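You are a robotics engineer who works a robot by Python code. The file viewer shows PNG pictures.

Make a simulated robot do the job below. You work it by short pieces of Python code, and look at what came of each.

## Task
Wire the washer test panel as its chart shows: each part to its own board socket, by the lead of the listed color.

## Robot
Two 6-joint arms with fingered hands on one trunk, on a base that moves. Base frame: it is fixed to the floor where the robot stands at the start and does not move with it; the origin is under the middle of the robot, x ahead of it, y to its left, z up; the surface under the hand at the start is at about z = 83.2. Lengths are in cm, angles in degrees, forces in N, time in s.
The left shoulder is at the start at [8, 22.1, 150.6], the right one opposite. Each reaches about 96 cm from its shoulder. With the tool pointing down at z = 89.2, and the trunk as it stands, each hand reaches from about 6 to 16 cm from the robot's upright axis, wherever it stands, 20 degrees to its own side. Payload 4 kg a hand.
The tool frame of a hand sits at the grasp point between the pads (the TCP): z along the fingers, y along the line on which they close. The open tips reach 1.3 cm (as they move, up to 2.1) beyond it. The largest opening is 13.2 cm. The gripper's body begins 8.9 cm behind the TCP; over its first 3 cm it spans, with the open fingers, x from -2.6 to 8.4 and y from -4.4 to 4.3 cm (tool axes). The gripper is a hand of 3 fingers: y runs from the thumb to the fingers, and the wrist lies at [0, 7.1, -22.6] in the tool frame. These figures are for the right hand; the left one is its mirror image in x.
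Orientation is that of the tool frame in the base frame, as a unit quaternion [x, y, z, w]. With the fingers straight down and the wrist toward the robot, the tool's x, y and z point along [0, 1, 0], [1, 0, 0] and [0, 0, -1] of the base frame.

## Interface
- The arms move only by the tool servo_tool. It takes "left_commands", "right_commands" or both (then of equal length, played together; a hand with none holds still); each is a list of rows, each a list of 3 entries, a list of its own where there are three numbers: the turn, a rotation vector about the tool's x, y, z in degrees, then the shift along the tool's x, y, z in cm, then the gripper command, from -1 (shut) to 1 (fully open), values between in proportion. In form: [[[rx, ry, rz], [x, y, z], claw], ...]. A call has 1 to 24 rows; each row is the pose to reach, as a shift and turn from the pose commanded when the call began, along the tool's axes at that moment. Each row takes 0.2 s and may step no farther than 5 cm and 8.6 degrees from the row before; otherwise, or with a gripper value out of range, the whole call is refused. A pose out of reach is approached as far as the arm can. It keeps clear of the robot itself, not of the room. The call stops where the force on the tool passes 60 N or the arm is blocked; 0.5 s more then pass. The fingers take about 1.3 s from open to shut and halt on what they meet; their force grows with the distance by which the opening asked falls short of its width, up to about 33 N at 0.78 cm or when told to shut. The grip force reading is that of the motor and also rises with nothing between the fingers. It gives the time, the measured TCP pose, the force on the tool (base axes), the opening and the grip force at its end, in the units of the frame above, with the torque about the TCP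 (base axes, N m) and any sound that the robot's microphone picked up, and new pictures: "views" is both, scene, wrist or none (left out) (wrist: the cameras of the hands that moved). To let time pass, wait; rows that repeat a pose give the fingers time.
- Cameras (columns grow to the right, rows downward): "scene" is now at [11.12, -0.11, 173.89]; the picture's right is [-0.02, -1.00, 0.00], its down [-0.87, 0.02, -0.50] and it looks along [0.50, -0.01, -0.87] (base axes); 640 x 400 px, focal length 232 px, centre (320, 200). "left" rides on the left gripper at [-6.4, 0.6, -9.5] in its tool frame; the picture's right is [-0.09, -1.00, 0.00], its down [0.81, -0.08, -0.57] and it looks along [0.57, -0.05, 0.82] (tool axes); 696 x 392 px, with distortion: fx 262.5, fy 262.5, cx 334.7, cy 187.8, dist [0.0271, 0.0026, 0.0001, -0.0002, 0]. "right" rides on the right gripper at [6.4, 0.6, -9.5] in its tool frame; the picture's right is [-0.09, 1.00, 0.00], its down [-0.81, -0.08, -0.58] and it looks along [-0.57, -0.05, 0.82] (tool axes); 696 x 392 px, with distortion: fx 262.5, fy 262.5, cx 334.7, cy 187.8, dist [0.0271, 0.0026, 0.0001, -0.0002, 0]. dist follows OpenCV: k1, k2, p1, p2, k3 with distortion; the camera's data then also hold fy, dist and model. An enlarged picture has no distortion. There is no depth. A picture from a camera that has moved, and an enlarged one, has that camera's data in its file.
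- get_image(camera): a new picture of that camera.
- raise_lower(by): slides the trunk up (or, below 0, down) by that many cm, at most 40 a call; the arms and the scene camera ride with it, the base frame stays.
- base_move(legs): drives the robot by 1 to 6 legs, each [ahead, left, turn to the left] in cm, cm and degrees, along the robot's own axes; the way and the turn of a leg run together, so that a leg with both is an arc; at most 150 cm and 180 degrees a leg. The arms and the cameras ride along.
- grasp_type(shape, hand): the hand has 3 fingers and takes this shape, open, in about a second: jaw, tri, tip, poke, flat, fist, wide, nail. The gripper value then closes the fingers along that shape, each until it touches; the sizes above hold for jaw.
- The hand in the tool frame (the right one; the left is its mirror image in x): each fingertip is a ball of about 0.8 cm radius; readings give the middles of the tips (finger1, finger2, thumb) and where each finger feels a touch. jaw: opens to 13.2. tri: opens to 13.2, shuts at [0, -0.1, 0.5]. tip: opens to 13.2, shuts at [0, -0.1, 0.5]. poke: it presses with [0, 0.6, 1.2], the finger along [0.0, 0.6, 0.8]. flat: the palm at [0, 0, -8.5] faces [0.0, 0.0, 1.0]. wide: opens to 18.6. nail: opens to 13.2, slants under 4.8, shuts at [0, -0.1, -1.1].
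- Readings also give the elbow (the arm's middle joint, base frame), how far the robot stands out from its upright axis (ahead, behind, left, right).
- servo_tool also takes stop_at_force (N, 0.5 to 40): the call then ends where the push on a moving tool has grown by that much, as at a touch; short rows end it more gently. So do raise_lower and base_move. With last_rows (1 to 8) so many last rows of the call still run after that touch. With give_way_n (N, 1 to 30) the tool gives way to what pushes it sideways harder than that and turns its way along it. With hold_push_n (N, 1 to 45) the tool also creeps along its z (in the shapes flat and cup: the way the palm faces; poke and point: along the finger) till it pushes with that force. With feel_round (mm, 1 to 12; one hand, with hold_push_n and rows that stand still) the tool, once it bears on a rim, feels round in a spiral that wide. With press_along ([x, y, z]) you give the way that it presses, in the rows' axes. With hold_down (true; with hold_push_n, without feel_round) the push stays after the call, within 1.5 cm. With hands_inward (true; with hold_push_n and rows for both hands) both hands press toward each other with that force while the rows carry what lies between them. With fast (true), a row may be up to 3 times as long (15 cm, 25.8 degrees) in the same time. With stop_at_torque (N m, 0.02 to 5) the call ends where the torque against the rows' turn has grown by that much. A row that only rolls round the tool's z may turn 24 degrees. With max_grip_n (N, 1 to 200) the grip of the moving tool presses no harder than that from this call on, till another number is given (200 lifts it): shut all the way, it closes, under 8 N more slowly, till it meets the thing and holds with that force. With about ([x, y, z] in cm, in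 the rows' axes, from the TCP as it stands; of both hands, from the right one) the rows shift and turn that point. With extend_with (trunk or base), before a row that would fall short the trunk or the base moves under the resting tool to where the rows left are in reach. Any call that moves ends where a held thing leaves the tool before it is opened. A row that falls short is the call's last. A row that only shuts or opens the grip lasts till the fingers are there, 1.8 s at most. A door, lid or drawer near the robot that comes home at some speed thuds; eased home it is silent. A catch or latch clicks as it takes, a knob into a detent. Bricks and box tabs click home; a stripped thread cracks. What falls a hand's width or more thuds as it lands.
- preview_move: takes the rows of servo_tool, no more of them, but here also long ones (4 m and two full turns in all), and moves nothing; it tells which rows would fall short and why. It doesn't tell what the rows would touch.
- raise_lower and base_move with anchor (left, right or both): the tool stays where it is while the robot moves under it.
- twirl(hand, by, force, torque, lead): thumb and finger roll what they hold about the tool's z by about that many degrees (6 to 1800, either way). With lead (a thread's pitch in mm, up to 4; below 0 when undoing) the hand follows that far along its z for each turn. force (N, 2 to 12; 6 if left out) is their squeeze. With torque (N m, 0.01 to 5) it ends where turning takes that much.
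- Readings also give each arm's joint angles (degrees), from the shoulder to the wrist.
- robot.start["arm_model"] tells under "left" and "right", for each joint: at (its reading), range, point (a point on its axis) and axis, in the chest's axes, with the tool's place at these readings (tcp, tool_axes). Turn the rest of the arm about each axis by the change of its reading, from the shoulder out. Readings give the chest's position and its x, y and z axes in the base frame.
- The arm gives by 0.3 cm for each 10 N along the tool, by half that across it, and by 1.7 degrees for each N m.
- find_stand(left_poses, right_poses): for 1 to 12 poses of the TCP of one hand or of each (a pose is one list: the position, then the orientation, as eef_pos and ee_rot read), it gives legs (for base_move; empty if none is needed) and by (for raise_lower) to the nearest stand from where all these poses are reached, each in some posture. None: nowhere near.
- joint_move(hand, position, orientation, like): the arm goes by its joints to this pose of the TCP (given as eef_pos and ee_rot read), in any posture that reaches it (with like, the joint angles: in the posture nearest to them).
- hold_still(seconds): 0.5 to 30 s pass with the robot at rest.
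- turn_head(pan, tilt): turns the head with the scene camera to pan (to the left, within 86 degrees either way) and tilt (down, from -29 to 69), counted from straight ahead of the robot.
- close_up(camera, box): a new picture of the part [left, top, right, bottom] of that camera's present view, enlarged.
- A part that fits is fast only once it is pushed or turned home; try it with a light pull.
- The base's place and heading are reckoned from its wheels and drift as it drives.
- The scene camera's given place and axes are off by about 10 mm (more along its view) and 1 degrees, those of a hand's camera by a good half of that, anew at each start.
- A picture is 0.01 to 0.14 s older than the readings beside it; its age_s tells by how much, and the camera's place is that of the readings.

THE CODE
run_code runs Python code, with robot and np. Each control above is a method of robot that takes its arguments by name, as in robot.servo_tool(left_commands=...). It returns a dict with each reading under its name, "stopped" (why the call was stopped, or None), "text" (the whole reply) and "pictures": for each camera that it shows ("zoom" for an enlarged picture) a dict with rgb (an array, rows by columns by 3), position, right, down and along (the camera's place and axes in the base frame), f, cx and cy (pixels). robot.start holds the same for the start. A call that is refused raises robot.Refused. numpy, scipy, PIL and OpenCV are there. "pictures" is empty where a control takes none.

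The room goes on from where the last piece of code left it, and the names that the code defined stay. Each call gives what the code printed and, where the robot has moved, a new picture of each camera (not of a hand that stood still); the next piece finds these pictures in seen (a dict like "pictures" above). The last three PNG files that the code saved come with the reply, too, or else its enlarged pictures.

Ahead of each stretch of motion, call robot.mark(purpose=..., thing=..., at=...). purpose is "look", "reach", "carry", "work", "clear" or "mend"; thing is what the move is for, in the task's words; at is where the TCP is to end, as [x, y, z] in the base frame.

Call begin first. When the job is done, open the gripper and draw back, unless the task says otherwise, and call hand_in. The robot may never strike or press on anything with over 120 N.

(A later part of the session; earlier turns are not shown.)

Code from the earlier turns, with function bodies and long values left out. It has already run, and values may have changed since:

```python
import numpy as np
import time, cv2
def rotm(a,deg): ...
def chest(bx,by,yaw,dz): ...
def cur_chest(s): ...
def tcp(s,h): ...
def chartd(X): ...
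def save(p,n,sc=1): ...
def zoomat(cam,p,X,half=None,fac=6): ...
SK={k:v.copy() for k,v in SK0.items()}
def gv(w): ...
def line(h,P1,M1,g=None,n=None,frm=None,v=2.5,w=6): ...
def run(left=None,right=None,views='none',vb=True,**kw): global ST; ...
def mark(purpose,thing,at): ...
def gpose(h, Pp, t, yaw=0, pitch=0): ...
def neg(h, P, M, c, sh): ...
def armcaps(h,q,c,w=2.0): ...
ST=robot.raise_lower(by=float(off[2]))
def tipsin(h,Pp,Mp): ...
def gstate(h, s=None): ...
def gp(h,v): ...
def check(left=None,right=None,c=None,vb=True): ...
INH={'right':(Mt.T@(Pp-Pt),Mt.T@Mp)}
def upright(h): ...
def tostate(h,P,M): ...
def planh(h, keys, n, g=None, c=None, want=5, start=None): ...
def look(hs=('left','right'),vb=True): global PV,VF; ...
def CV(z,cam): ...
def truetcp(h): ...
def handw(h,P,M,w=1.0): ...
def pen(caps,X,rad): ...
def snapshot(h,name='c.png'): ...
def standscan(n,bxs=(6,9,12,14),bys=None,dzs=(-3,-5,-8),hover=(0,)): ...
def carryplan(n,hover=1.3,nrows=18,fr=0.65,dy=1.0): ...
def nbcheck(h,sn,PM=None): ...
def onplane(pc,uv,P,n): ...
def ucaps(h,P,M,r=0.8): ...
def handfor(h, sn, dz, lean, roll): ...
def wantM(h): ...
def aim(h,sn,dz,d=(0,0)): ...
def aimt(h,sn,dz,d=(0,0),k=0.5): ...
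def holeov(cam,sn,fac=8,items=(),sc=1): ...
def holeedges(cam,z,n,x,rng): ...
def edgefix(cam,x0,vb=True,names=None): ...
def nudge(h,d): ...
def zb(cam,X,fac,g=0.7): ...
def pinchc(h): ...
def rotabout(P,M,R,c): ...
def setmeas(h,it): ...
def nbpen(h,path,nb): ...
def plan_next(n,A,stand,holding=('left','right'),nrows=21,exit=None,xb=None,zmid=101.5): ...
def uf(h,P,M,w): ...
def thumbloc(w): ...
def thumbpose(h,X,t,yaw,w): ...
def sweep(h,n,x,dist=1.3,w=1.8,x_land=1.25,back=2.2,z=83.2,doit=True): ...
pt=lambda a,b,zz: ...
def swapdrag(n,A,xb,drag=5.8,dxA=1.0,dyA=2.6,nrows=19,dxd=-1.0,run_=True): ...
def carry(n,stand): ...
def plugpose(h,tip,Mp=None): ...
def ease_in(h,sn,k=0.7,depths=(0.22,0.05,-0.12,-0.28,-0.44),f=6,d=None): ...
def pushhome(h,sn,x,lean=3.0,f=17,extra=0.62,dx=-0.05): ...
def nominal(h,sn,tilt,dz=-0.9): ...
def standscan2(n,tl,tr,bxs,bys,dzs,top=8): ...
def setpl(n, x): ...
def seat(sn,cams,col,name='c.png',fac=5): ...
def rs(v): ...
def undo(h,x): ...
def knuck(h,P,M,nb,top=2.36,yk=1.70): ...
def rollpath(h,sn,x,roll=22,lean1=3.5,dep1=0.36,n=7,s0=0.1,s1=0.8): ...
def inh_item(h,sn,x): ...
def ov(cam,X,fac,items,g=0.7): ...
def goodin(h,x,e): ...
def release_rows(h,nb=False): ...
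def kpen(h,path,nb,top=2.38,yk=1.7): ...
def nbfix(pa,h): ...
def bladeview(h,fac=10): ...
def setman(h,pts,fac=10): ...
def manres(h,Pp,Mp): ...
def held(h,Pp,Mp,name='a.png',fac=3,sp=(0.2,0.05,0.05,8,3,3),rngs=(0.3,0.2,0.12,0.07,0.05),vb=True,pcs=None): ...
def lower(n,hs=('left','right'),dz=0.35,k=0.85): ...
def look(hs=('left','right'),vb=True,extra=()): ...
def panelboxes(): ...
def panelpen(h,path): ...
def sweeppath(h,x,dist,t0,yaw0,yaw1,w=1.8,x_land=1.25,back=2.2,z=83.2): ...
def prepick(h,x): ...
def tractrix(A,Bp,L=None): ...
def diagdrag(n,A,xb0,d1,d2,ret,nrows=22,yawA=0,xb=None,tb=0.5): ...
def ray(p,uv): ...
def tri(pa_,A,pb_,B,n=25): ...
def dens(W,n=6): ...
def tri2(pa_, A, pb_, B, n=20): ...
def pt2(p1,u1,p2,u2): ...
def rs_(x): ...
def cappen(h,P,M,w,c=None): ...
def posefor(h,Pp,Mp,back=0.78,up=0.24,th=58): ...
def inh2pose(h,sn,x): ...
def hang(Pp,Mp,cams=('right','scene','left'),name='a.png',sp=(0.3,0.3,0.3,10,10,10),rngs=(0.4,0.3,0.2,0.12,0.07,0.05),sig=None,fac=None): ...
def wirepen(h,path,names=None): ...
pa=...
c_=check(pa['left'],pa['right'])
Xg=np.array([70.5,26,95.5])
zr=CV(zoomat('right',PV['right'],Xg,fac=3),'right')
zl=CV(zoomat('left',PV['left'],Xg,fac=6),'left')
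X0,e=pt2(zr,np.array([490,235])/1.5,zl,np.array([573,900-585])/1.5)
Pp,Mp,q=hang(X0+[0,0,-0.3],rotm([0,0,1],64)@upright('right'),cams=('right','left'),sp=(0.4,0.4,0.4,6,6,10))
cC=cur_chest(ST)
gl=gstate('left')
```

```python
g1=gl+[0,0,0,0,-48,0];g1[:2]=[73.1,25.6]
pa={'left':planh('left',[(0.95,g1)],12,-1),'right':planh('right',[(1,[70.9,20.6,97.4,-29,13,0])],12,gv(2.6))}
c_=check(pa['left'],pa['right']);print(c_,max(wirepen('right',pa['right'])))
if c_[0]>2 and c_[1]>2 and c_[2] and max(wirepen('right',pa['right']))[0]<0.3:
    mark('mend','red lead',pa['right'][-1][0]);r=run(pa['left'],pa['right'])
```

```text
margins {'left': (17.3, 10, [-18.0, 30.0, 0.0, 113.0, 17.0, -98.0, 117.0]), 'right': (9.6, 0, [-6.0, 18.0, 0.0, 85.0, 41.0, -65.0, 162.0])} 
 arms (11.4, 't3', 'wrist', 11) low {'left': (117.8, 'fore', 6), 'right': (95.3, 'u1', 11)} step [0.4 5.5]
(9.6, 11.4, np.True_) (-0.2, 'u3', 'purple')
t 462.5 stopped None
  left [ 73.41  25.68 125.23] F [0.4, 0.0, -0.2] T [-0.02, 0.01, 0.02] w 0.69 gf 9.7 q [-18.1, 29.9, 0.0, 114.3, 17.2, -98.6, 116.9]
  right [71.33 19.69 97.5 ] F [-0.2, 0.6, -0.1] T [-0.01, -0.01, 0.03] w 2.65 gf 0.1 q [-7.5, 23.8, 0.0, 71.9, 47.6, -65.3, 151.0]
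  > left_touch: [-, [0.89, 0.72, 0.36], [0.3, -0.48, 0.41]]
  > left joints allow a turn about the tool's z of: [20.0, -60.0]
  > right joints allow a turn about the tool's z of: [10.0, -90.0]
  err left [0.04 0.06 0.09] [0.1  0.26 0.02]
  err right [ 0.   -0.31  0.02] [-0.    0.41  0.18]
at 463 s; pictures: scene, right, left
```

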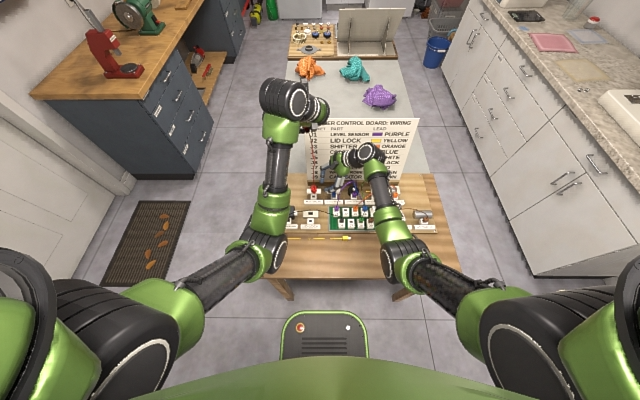

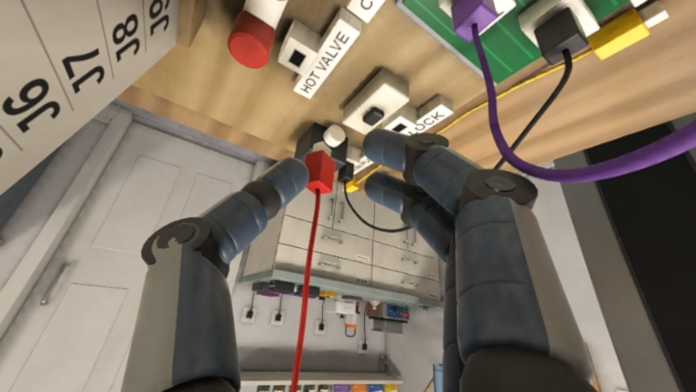

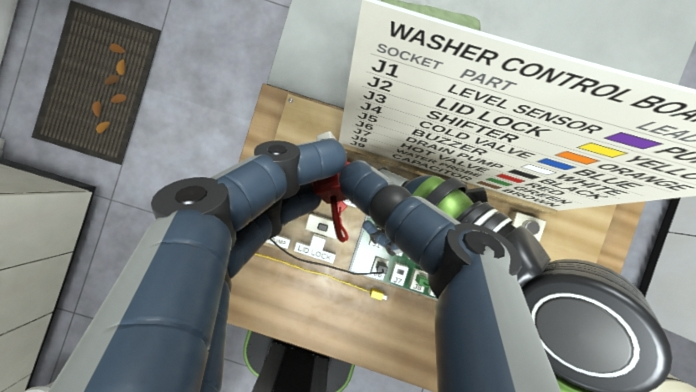

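```python
look(vb=False);Xg=np.array([70.3,24.1,95.1])
zr=CV(zoomat('right',PV['right'],Xg,fac=3),'right');zl=CV(zoomat('left',PV['left'],Xg,fac=6),'left');zs=CV(zoomat('scene',PV['scene'],Xg,fac=12),'scene')
save(np.concatenate([np.concatenate([zr['rgb'],zl['rgb']],1),np.concatenate([cv2.resize(zs['rgb'],(696,390)),zr['rgb']*0],1)],0),'b.png')
Pp,Mp,q=hang(Xg,rotm([0,0,1],14)@upright('right'),sp=(0.6,0.6,0.4,6,6,10),rngs=(0.6,0.4,0.3,0.2,0.12,0.07,0.05))
```

```text
held right [-0.02 -0.17  0.24 11.19 -4.45 32.19] (267, 0.39, 0.0349) man []
hang [70.2  24.36 94.87] [ 10.46   5.74 -18.25]
at 463 s; pictures: b.png, a.png
```

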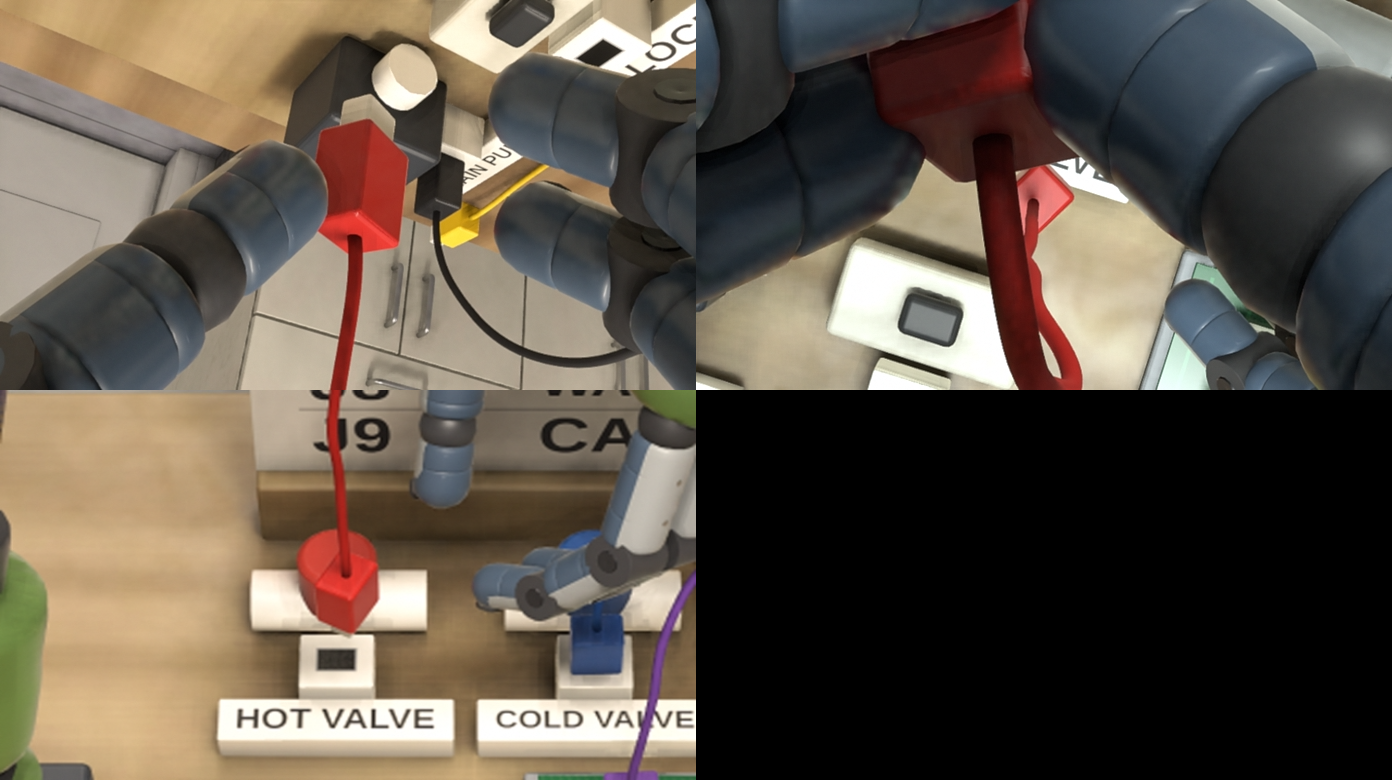

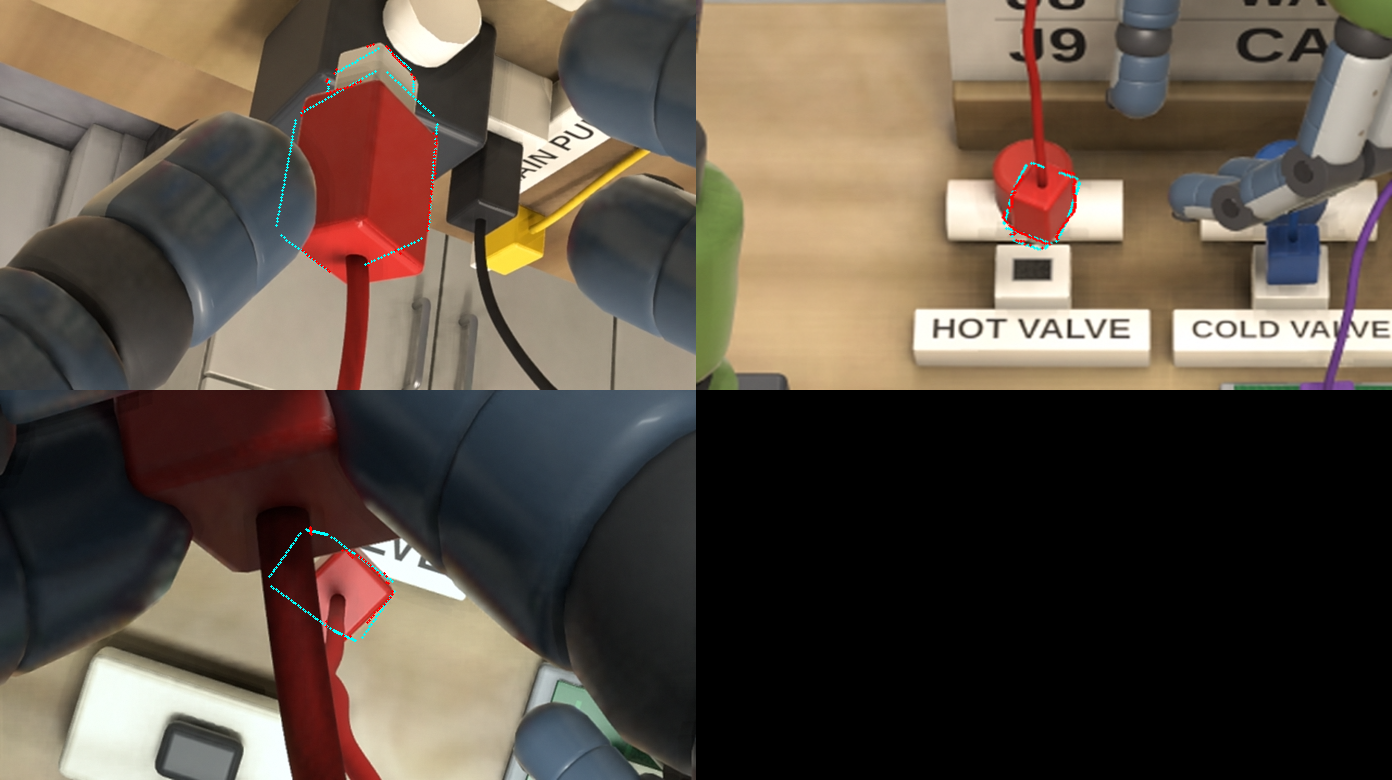

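```python
Pp,Mp,q=hang(np.array([70.2,24.2,95.0]),rotm([0,0,1],56)@upright('right'),sp=(0.4,0.4,0.4,6,6,12))
mark('mend','red lead',tcp(ST,'right')[0]);ST=robot.hold_still(seconds=1.5);look(vb=False)
zr=CV(zoomat('right',PV['right'],Xg,fac=3),'right');zl=CV(zoomat('left',PV['left'],Xg,fac=6),'left');zs=CV(zoomat('scene',PV['scene'],Xg,fac=12),'scene')
save(np.concatenate([np.concatenate([zr['rgb'],zl['rgb']],1),np.concatenate([cv2.resize(zs['rgb'],(696,390)),zr['rgb']*0],1)],0),'b.png')
```

```text
held right [ 0.06 -0.13 -0.05 -0.51  0.03 -5.86] (354, 0.7, 0.0109) man []
hang [70.13 24.32 95.05] [-0.45 -0.28 61.86]
at 464 s; pictures: scene, a.png, b.png
```

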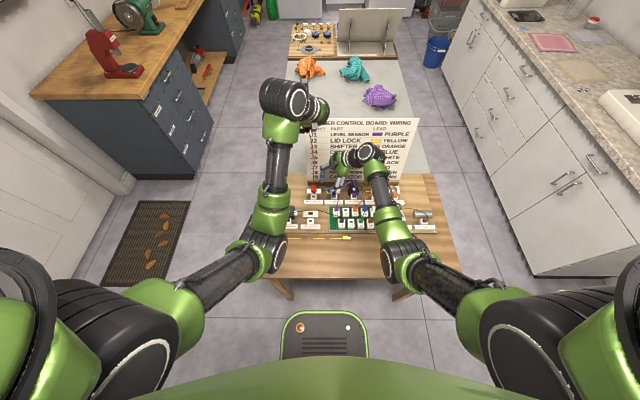

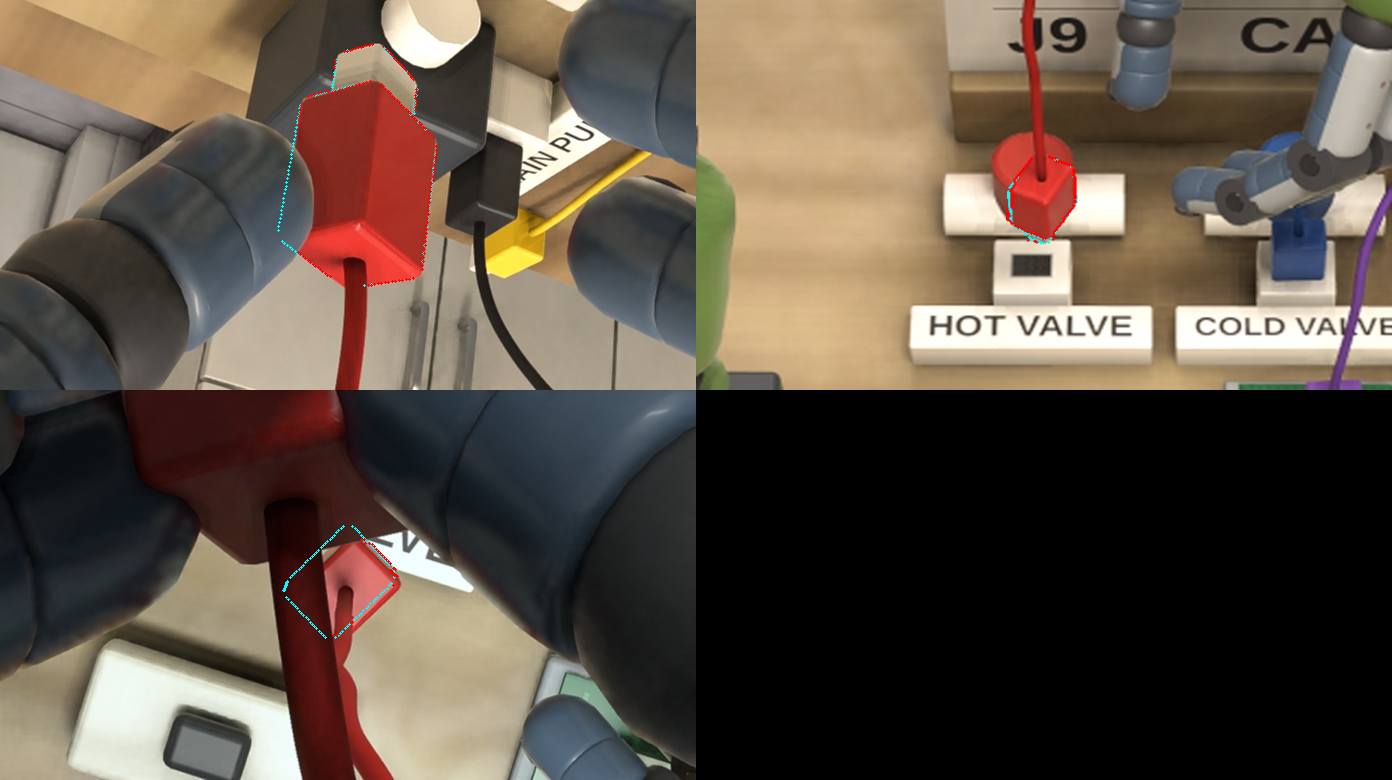

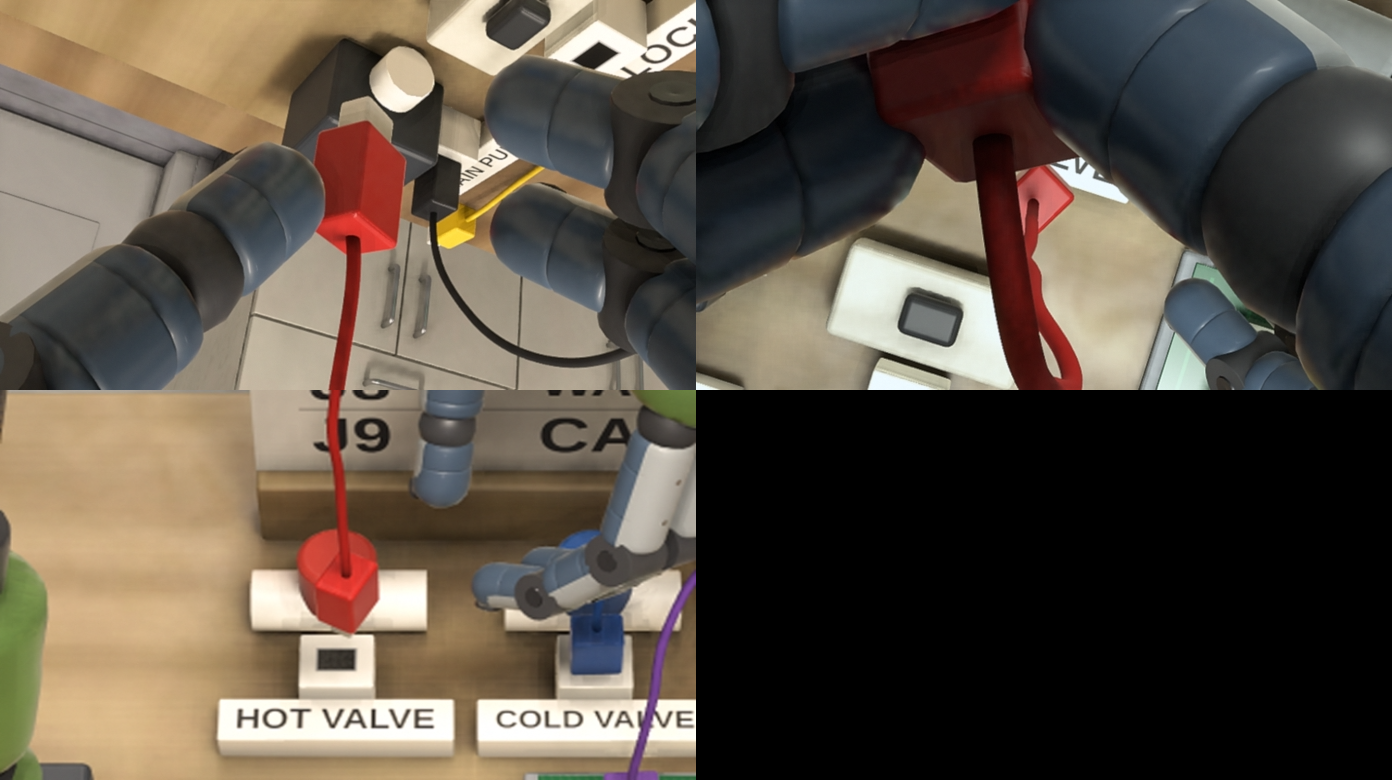

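```python
for (bx,by,dz) in ((7.8,20.1,-1),(12,20.1,-1),(12,20.1,-8),(7.8,20.1,-10),(12,26,-6)):
    cP=chest(bx,by,0,dz);print((bx,by,dz),'left',round(neg('left',*tcp(ST,'left'),cP,1)[0],1))
    for X_ in([70.1,24.3,95.8],[67,22,97],[66,24,99],[64,18,103]):
        o=[]
        for yw in(40,50,62):
            m=neg('right',*gpose('right',X_,-29,yw,0),cP,1);o.append((round(float(m[0]),1),None if m[1] is None else m[1].round().astype(int).tolist()))
        print('  ',X_,[a[0] for a in o],o[-1][1])
```

```text
(7.8, 20.1, -1) left 17.4
   [70.1, 24.3, 95.8] [5.4, -1.3, -8.9] None
   [67, 22, 97] [16.2, 9.6, 2.2] [-12, 48, 0, 28, 54, -90, 108]
   [66, 24, 99] [20.8, 14.0, 6.3] [-14, 44, 0, 40, 55, -93, 115]
   [64, 18, 103] [23.0, 17.1, 10.5] [-9, 35, 0, 62, 56, -105, 123]
(12, 20.1, -1) left 14.0
   [70.1, 24.3, 95.8] [16.0, 9.4, 1.9] [-14, 47, 0, 27, 55, -87, 107]
   [67, 22, 97] [26.8, 20.3, 12.9] [-13, 35, 0, 52, 55, -95, 117]
   [66, 24, 99] [31.4, 24.7, 17.1] [-15, 33, 0, 58, 55, -96, 122]
   [64, 18, 103] [21.4, 15.3, 8.3] [-9, 27, 0, 75, 57, -107, 128]
(12, 20.1, -8) left 4.5
   [70.1, 24.3, 95.8] [26.2, 19.2, 11.3] [-14, 42, 0, 49, 55, -97, 121]
   [67, 22, 97] [25.2, 19.3, 12.6] [-13, 34, 0, 65, 57, -102, 127]
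   [66, 24, 99] [24.7, 19.1, 12.3] [-15, 34, 0, 69, 57, -103, 131]
   [64, 18, 103] [15.3, 9.7, 2.9] [-9, 30, 0, 83, 60, -112, 137]
(7.8, 20.1, -10) left 6.5
   [70.1, 24.3, 95.8] [17.5, 10.4, 2.4] [-13, 54, 0, 29, 55, -93, 114]
   [67, 22, 97] [25.4, 19.9, 13.6] [-12, 43, 0, 53, 56, -101, 124]
   [66, 24, 99] [24.9, 19.4, 13.1] [-14, 42, 0, 58, 57, -102, 128]
   [64, 18, 103] [15.4, 9.9, 3.3] [-9, 37, 0, 73, 60, -112, 135]
(12, 26, -6) left 10.4
   [70.1, 24.3, 95.8] [26.0, 19.4, 12.0] [-9, 39, 0, 51, 55, -100, 117]
   [67, 22, 97] [21.6, 15.7, 8.9] [-7, 32, 0, 65, 56, -106, 122]
   [66, 24, 99] [21.3, 15.3, 8.4] [-9, 31, 0, 70, 57, -107, 127]
   [64, 18, 103] [11.7, 5.9, -1.0] [-3, 28, 0, 82, 61, -116, 132]
at 464 s; pictures: none, as the robot has not moved
```

```python
gl=gstate('left');cC=cur_chest(ST);print(gl,gstate('right'))
Pn=np.array([64.6,22.0,101.3]);d=Pn-Pp
for dyaw,dp in((0,0),(20,0),(20,-8),(30,-10)):
    print(dyaw,dp,round(neg('left',*gp('left',gl+np.r_[d,0,dyaw,dp]),cC,1)[0],1))
print(round(neg('right',*gpose('right',Pn+[0,0,0.75],-29,62,0),cC,1)[0],1))
u=rotm([0,0,1],62)@np.array([0,-1,0.])
def hangpen(pR,pL,Pp):
    g0=gstate('left');o=[]
    for (P,M,g),(PL_,ML_,_) in zip(pR,pL):
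        X=Pp+tostate('left',PL_,ML_)[:3]-g0[:3];caps=handw('right',P,M,(g+1)*6.6)
        o.append(round(float(max(pen(caps,X+np.outer(np.arange(1,22,0.5),[0,0,1]),0.5)[0],pen(caps,X+np.outer(np.arange(-2,1.1,0.5),[0,0,1]),1.1)[0])),1))
    return o
pa={'left':planh('left',[(0.8,gl+np.r_[d,0,10,-3])],14,-1),'right':planh('right',[(0.5,[70.3,19.6,101,-29,35,0]),(1,np.r_[Pn+u*3.6+[0,0,2.0],-29,62,0])],14,gv(2.6))}
c_=check(pa['left'],pa['right']);print(c_,max(wirepen('right',pa['right'])),hangpen(pa['right'],pa['left'],Pp))
print([round(min(min(chartd(a),chartd(b))-r for a,b,r,n in armcaps('right',neg('right',P,M,cC,1)[1],cC,2.6)),1) for P,M,g in pa['right']])
```

```text
[ 73.07  25.58 124.42  33.48 -57.63 -13.15] [ 70.79  20.34  97.4  -28.89  13.17   0.34]
0 0 5.2
20 0 8.2
20 -8 15.1
30 -10 17.7
15.3
margins {'left': (9.3, 10, [-26.0, 33.0, 0.0, 123.0, 5.0, -106.0, 129.0]), 'right': (10.6, 13, [-10.0, 43.0, 0.0, 48.0, 55.0, -100.0, 119.0])} 
 arms (11.0, 't2', 'wrist', 13) low {'left': (118.0, 'fore', 0), 'right': (95.7, 'u1', 0)} step [1.  4.2]
(9.3, 11.0, np.True_) (-0.2, 'u3', 'purple') [-2.6, -2.8, -2.8, -2.8, -2.9, -3.1, -3.3, -3.3, -3.3, -3.2, -3.1, -2.9, -2.5, -2.2]
[np.float64(6.0), np.float64(5.7), np.float64(5.3), np.float64(5.0), np.float64(4.7), np.float64(4.3), np.float64(4.0), np.float64(3.9), np.float64(3.8), np.float64(3.9), np.float64(4.0), np.float64(4.1), np.float64(4.3), np.float64(4.6)]
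at 464 s; pictures: none, as the robot has not moved
```

```python
mark('mend','red lead',pa['right'][-1][0]);r=run(pa['left'],pa['right'])
```

```text
t 467.4 stopped None
  left [ 67.76  23.31 131.46] F [0.3, -0.7, -0.1] T [0.01, 0.0, 0.01] w 0.69 gf 9.9 q [-26.6, 33.0, 0.0, 124.1, 4.3, -106.6, 129.0]
  right [ 68.64  20.34 103.46] F [-0.8, 0.4, 0.7] T [-0.01, 0.0, -0.02] w 2.65 gf 0.1 q [-10.0, 41.9, 0.0, 51.0, 55.7, -100.4, 120.2]
  > left_touch: [-, [0.85, 0.71, 0.4], [0.31, -0.49, 0.33]]
  > left joints allow a turn about the tool's z of: [10.0, -50.0]
  > right joints allow a turn about the tool's z of: [50.0, -30.0]
  err left [-0.02 -0.04  0.11] [ 0.25 -0.07 -0.03]
  err right [0.13 0.1  0.08] [ 0.38  0.06 -0.23]
at 467 s; pictures: scene, right, left
```

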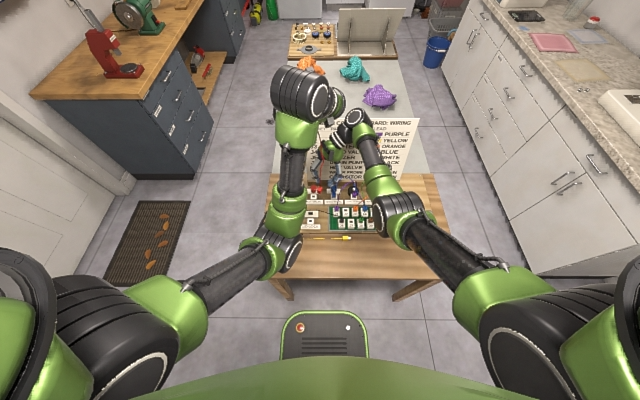

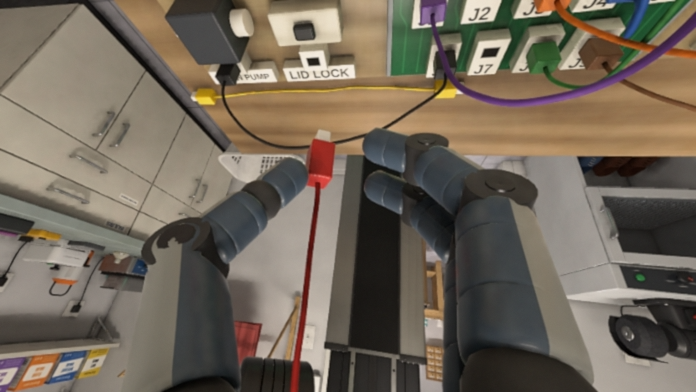

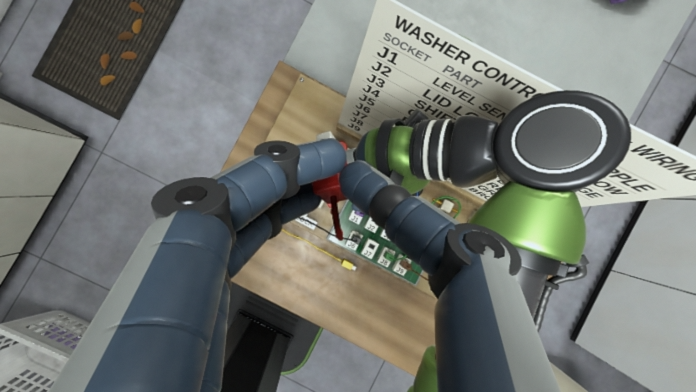

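```python
look(vb=False);Xg=Pn.copy()
zr=CV(zoomat('right',PV['right'],Xg,fac=3),'right');zl=CV(zoomat('left',PV['left'],Xg,fac=6),'left');zs=CV(zoomat('scene',PV['scene'],Xg,fac=12),'scene')
save(np.concatenate([np.concatenate([zr['rgb'],zl['rgb']],1),np.concatenate([cv2.resize(zs['rgb'],(696,390)),zr['rgb']*0],1)],0),'b.png')
Pp,Mp,q=hang(Xg,rotm([0,0,1],62)@upright('right'),sp=(0.6,0.6,0.4,5,5,8),rngs=(0.7,0.5,0.3,0.2,0.12,0.07,0.05))
```

```text
held right [-0.2   0.79 -0.09 -1.54  1.28 -1.04] (425, 0.57, 0.0117) man []
hang [ 65.23  21.46 101.39] [-0.7  -1.99 63.03]
at 469 s; pictures: b.png, a.png
```

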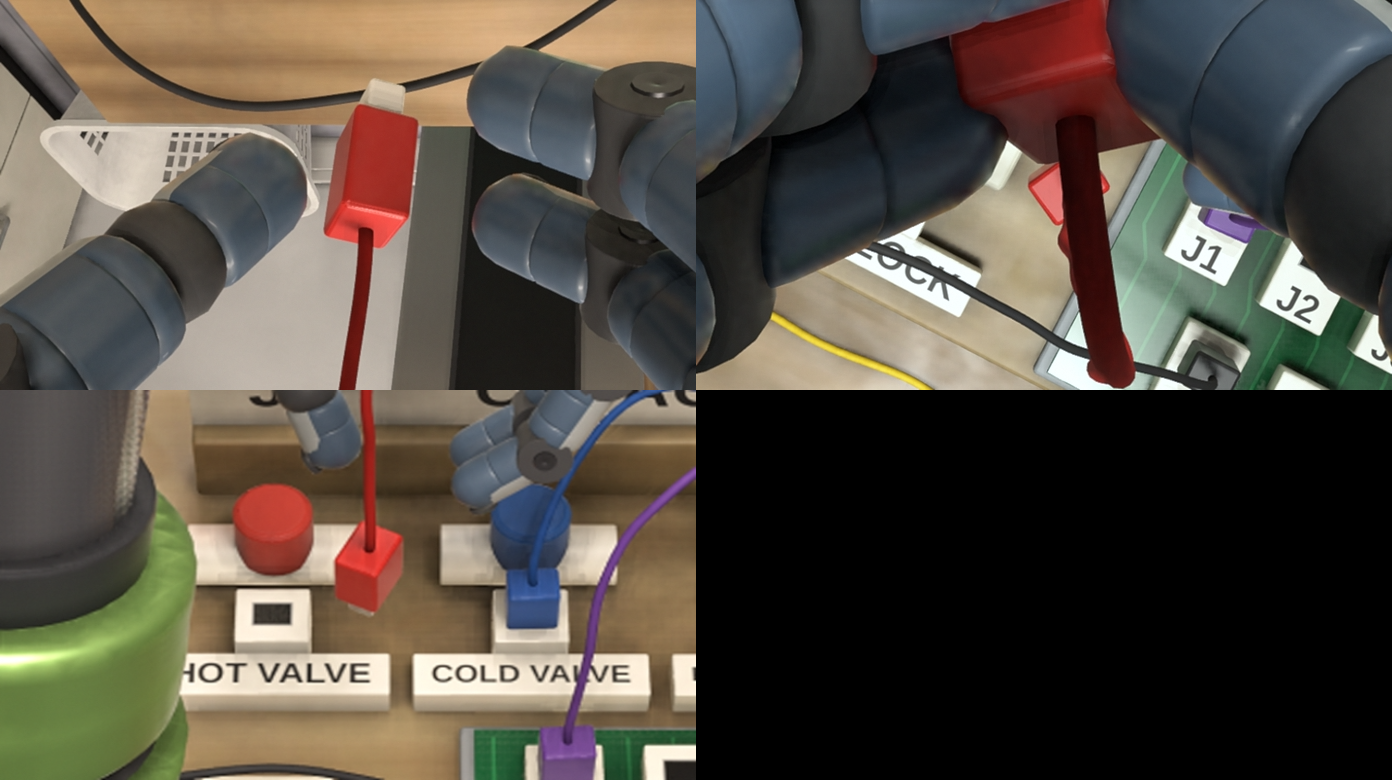

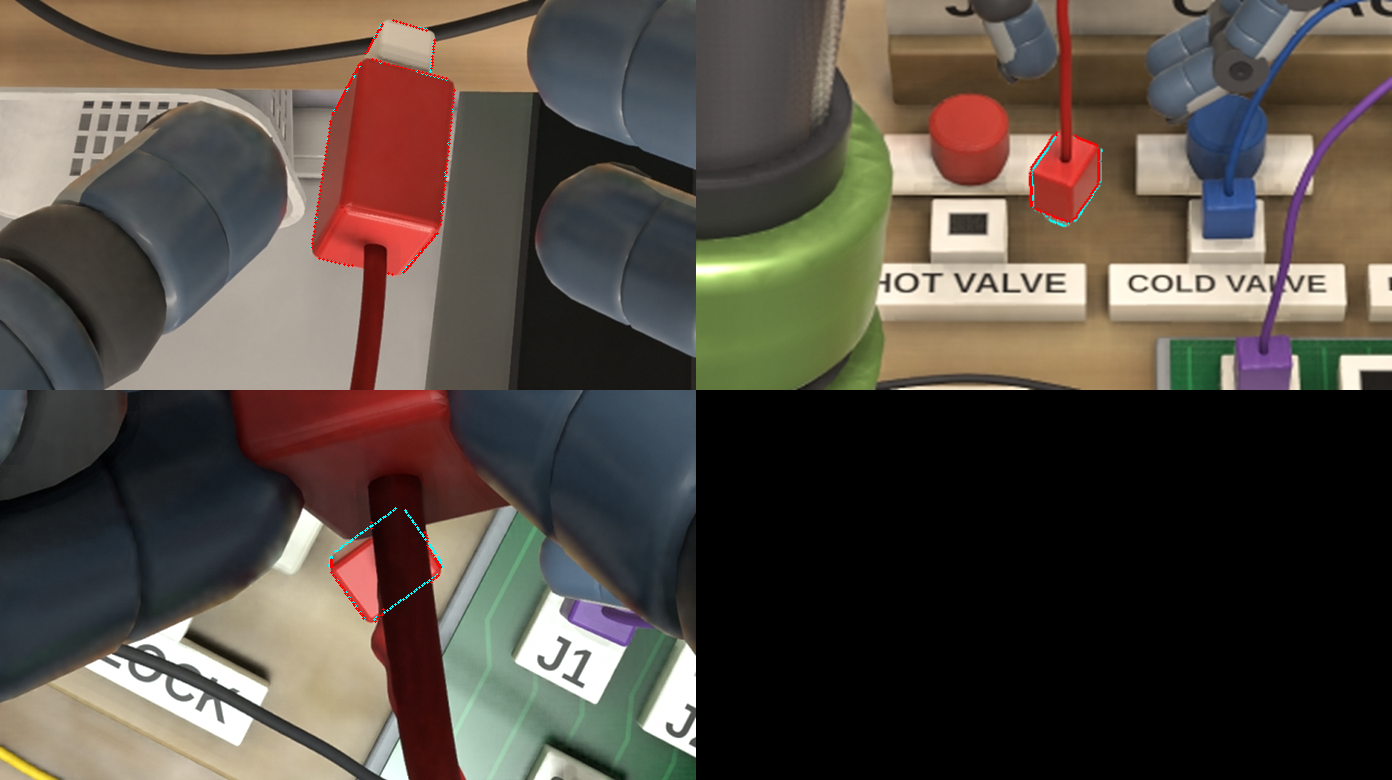

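```python
h='right';Pp,Mp,q=hang(Pp,Mp,sp=(0.2,0.2,0.2,2,2,3),rngs=(0.3,0.2,0.12,0.07,0.05))
Pt,Mt=truetcp(h);P0,M0=tcp(ST,h)
P1,M1=posefor(h,Pp,Mp,0.72,0.34,63);P1=P1+P0-Pt
path=line(h,P1,M1,gv(2.3),n=5);c_=check(right=path);print(c_,wirepen(h,path))
print([round(float(pen([c for c in handw(h,P,M,2.3)],Pp+np.outer(np.arange(1.5,22,0.5),[0,0,1]),0.15)[0]),1) for P,M,g in path])
for P,M,g in path: print([np.round((c[0]-Pp)@Mp,2) for c in handw(h,P+Pt-P0,M,2.3) if c[3] in('t1','l1','u1')])
if c_[0]>2 and c_[1]>2 and c_[2]:
    mark('mend','red lead',P1);r=run(right=path)
```

```text
held right [-0.   -0.01  0.01  0.21 -0.    0.1 ] (423, 0.59, 0.011) man []
hang [ 65.21  21.46 101.38] [-0.51 -1.87 62.93]
margins {'left': (9.2, 0, [-26.0, 33.0, 0.0, 123.0, 5.0, -106.0, 129.0]), 'right': (11.8, 0, [-10.0, 42.0, 0.0, 50.0, 55.0, -100.0, 119.0])} 
 arms (9.0, 't2', 'wrist', 4) low {'left': (120.4, 'fore', 0), 'right': (100.1, 'u1', 4)} step [0.7 1. ]
(9.2, 9.0, np.True_) [(-4.1, 'u2', 'purple'), (-4.1, 'u2', 'purple'), (-4.1, 'u2', 'purple'), (-4.0, 'u2', 'purple'), (-4.1, 'u2', 'purple')]
[-2.2, -1.7, -1.3, -1.1, -1.1]
[array([ 2.19,  2.23, -1.96]), array([-0.86,  4.51, -0.64]), array([-1.83,  2.64, -1.79])]
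[array([ 2.13,  1.67, -1.66]), array([-0.9 ,  3.98, -0.35]), array([-1.89,  2.1 , -1.47])]
[array([ 2.07,  1.03, -1.31]), array([-0.95,  3.38, -0.03]), array([-1.94,  1.49, -1.12])]
[array([ 2.02,  0.47, -1.01]), array([-0.98,  2.85,  0.25]), array([-1.99,  0.94, -0.8 ])]
[array([ 1.98,  0.1 , -0.81]), array([-1.01,  2.5 ,  0.44]), array([-2.03,  0.59, -0.6 ])]
t 470.6 stopped None
  right [ 66.48  21.31 102.  ] F [1.1, -0.5, 0.1] T [0.0, 0.0, 0.02] w 2.41 gf 0.0 q [-12.0, 35.8, 0.0, 60.9, 54.0, -100.1, 120.8]
  > left_touch: [-, [0.9, 0.71, 0.38], [0.35, -0.45, 0.39]]
  > right joints allow a turn about the tool's z of: [50.0, -30.0]
  err right [ 0.17  0.16 -0.15] [-0.23 -0.14  0.11]
at 471 s; pictures: scene, right, a.png
```

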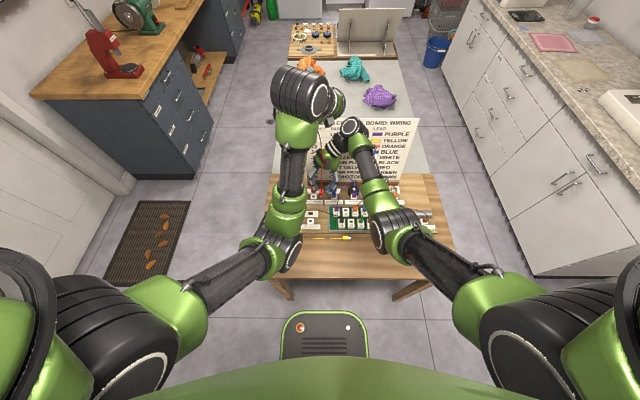

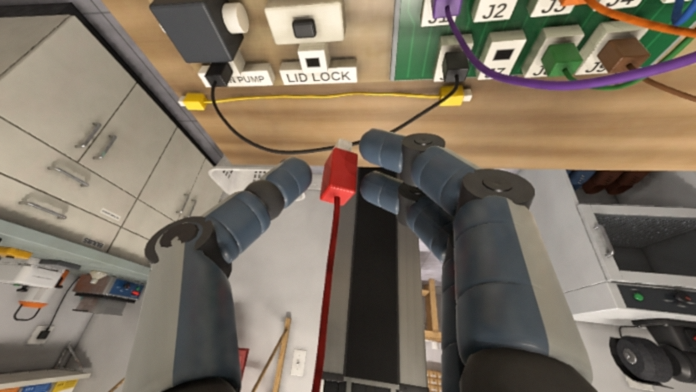

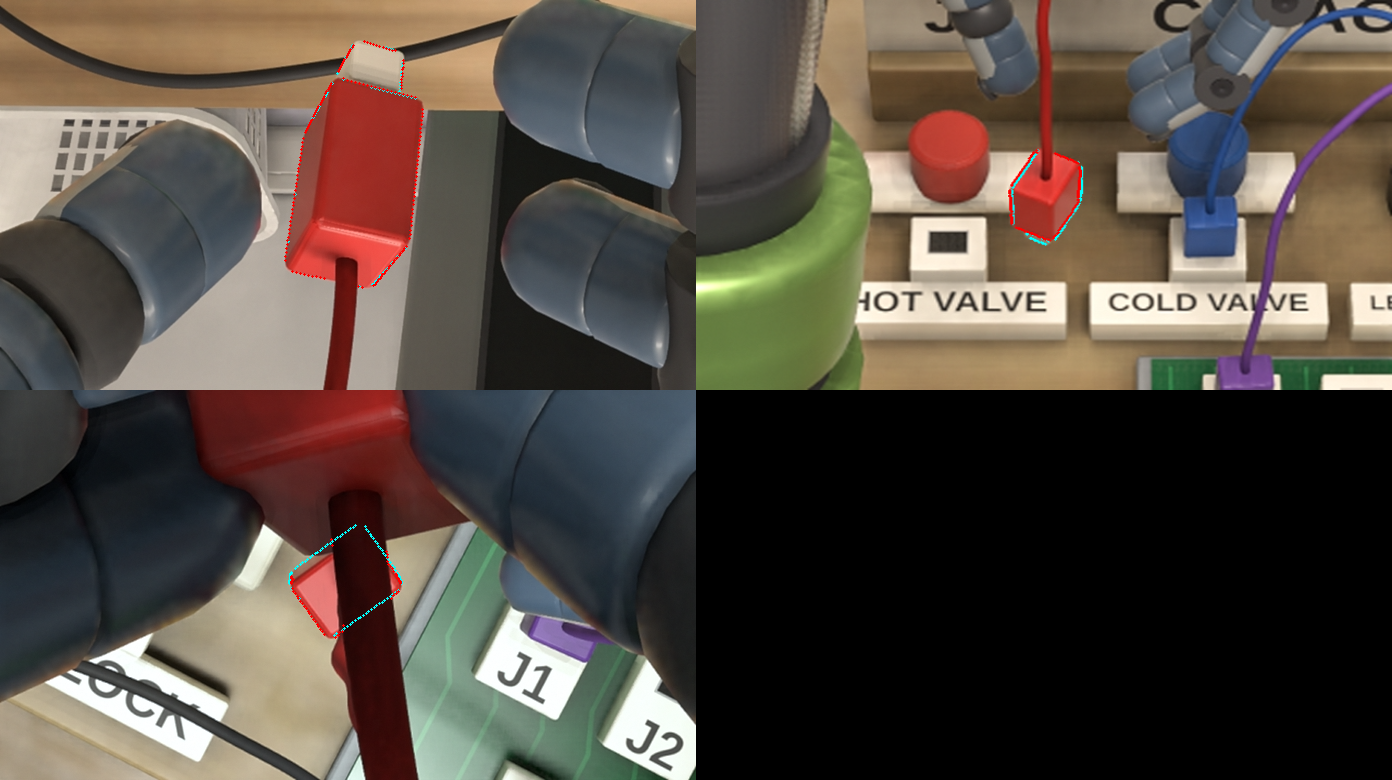

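```python
look(vb=False);Pp,Mp,q=hang(Pp,Mp,sp=(0.2,0.2,0.2,3,3,5),rngs=(0.3,0.2,0.12,0.07,0.05),sig={'scene':0.1,'left':0.1})
Pt,Mt=truetcp(h);P0,M0=tcp(ST,h);print(Pt-P0,tipsin(h,Pp+P0-Pt,Mp))
```

```text
held right [-0.23 -0.11  0.07  0.99 -0.43 -0.04] (426, 0.61, 0.0124) man []
hang [ 65.    21.3  101.31] [ 0.13 -0.94 62.98]
[-0.1   0.09  0.08] [[-0.74  2.6   0.4 ]
 [-1.74  0.7  -0.58]
 [ 2.3   0.06 -0.84]]
at 471 s; pictures: a.png
```

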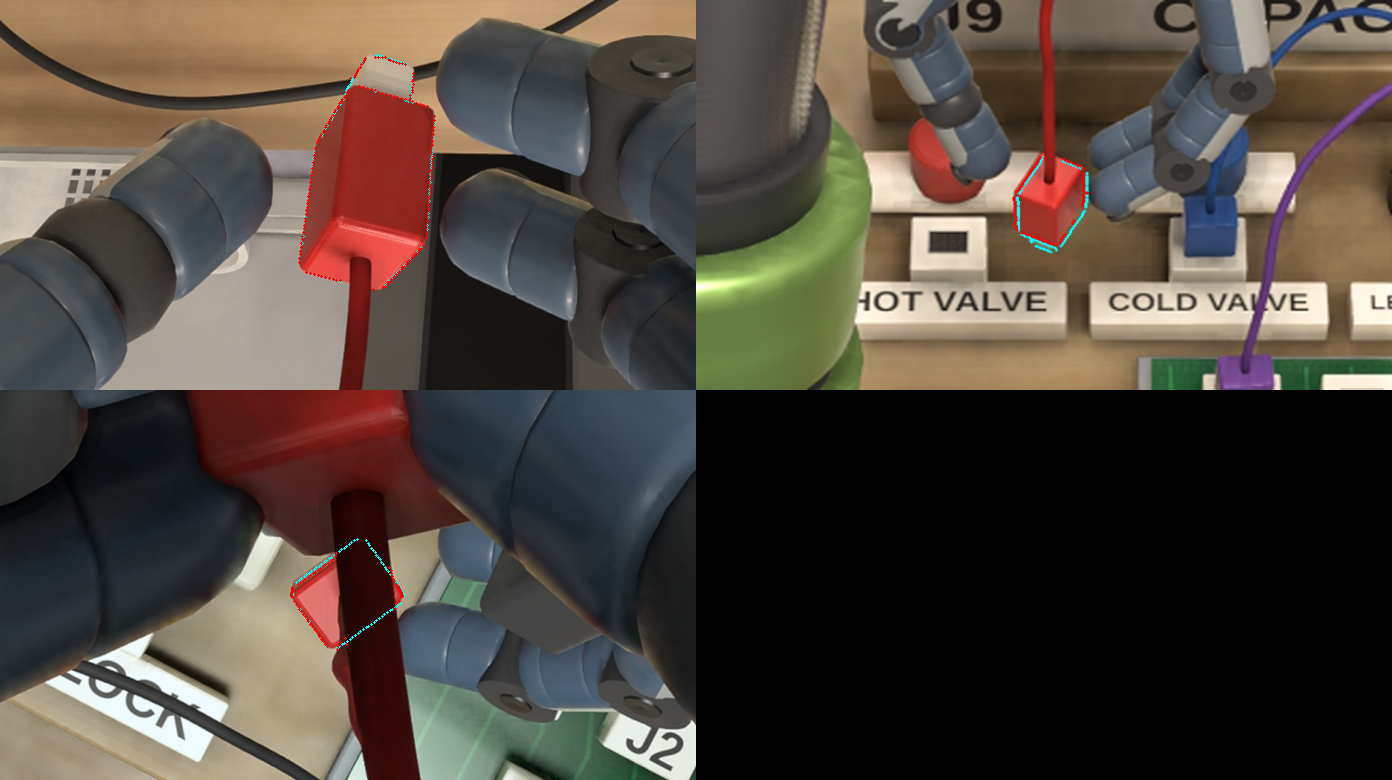

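```python
P,M=tcp(ST,h);P1=P+Mp@np.array([-0.25,-0.17,0.0])
mark('mend','red lead',P1);r=run(right=[(P1,M,gv(2.0)),(P1,M,gv(1.6)),(P1,M,gv(1.6)),(P1,M,-1),(P1,M,-1),(P1,M,-1)],max_grip_n=16)
look(vb=False);Pp,Mp,q=hang(Pp,Mp,sp=(0.2,0.15,0.15,6,4,5),rngs=(0.3,0.2,0.12,0.07,0.05),sig={'scene':0.08,'left':0.08})
Pt,Mt=truetcp(h);P0,M0=tcp(ST,h);print(tipsin(h,Pp+P0-Pt,Mp));INH[h]=(Mt.T@(Pp-Pt),Mt.T@Mp);print(tostate(h,*plugpose(h,SK['J7'])))
```

```text
t 472.5 stopped None
  right [ 66.09  21.21 102.  ] F [0.7, 0.1, -0.6] T [0.04, -0.03, -0.03] w 1.11 gf 15.6 q [-11.9, 35.2, 0.0, 61.9, 54.2, -100.4, 121.1]
  > left_touch: [-, [0.87, 0.68, 0.43], [0.35, -0.5, 0.36]]
  > right_touch: [[0.72, 0.02, 1.0], [-0.88, 0.86, 0.39], [-0.29, -0.42, 0.27]]
  > right joints allow a turn about the tool's z of: [50.0, -30.0]
  err right [ 0.09  0.21 -0.05] [ 0.18  0.07 -0.21]
held right [ 0.06  0.13  0.04 -8.29  5.11  0.66] (156, 0.71, 0.0089) man []
hang [ 65.24  21.3  101.28] [ -4.47 -10.07  62.1 ]
[[ 0.56  1.71  0.18]
 [-1.36  0.16 -0.81]
 [ 1.21  0.26 -0.6 ]]
[ 60.94   9.14  88.26 -31.21   0.83   4.74]
at 473 s; pictures: scene, right, a.png
```

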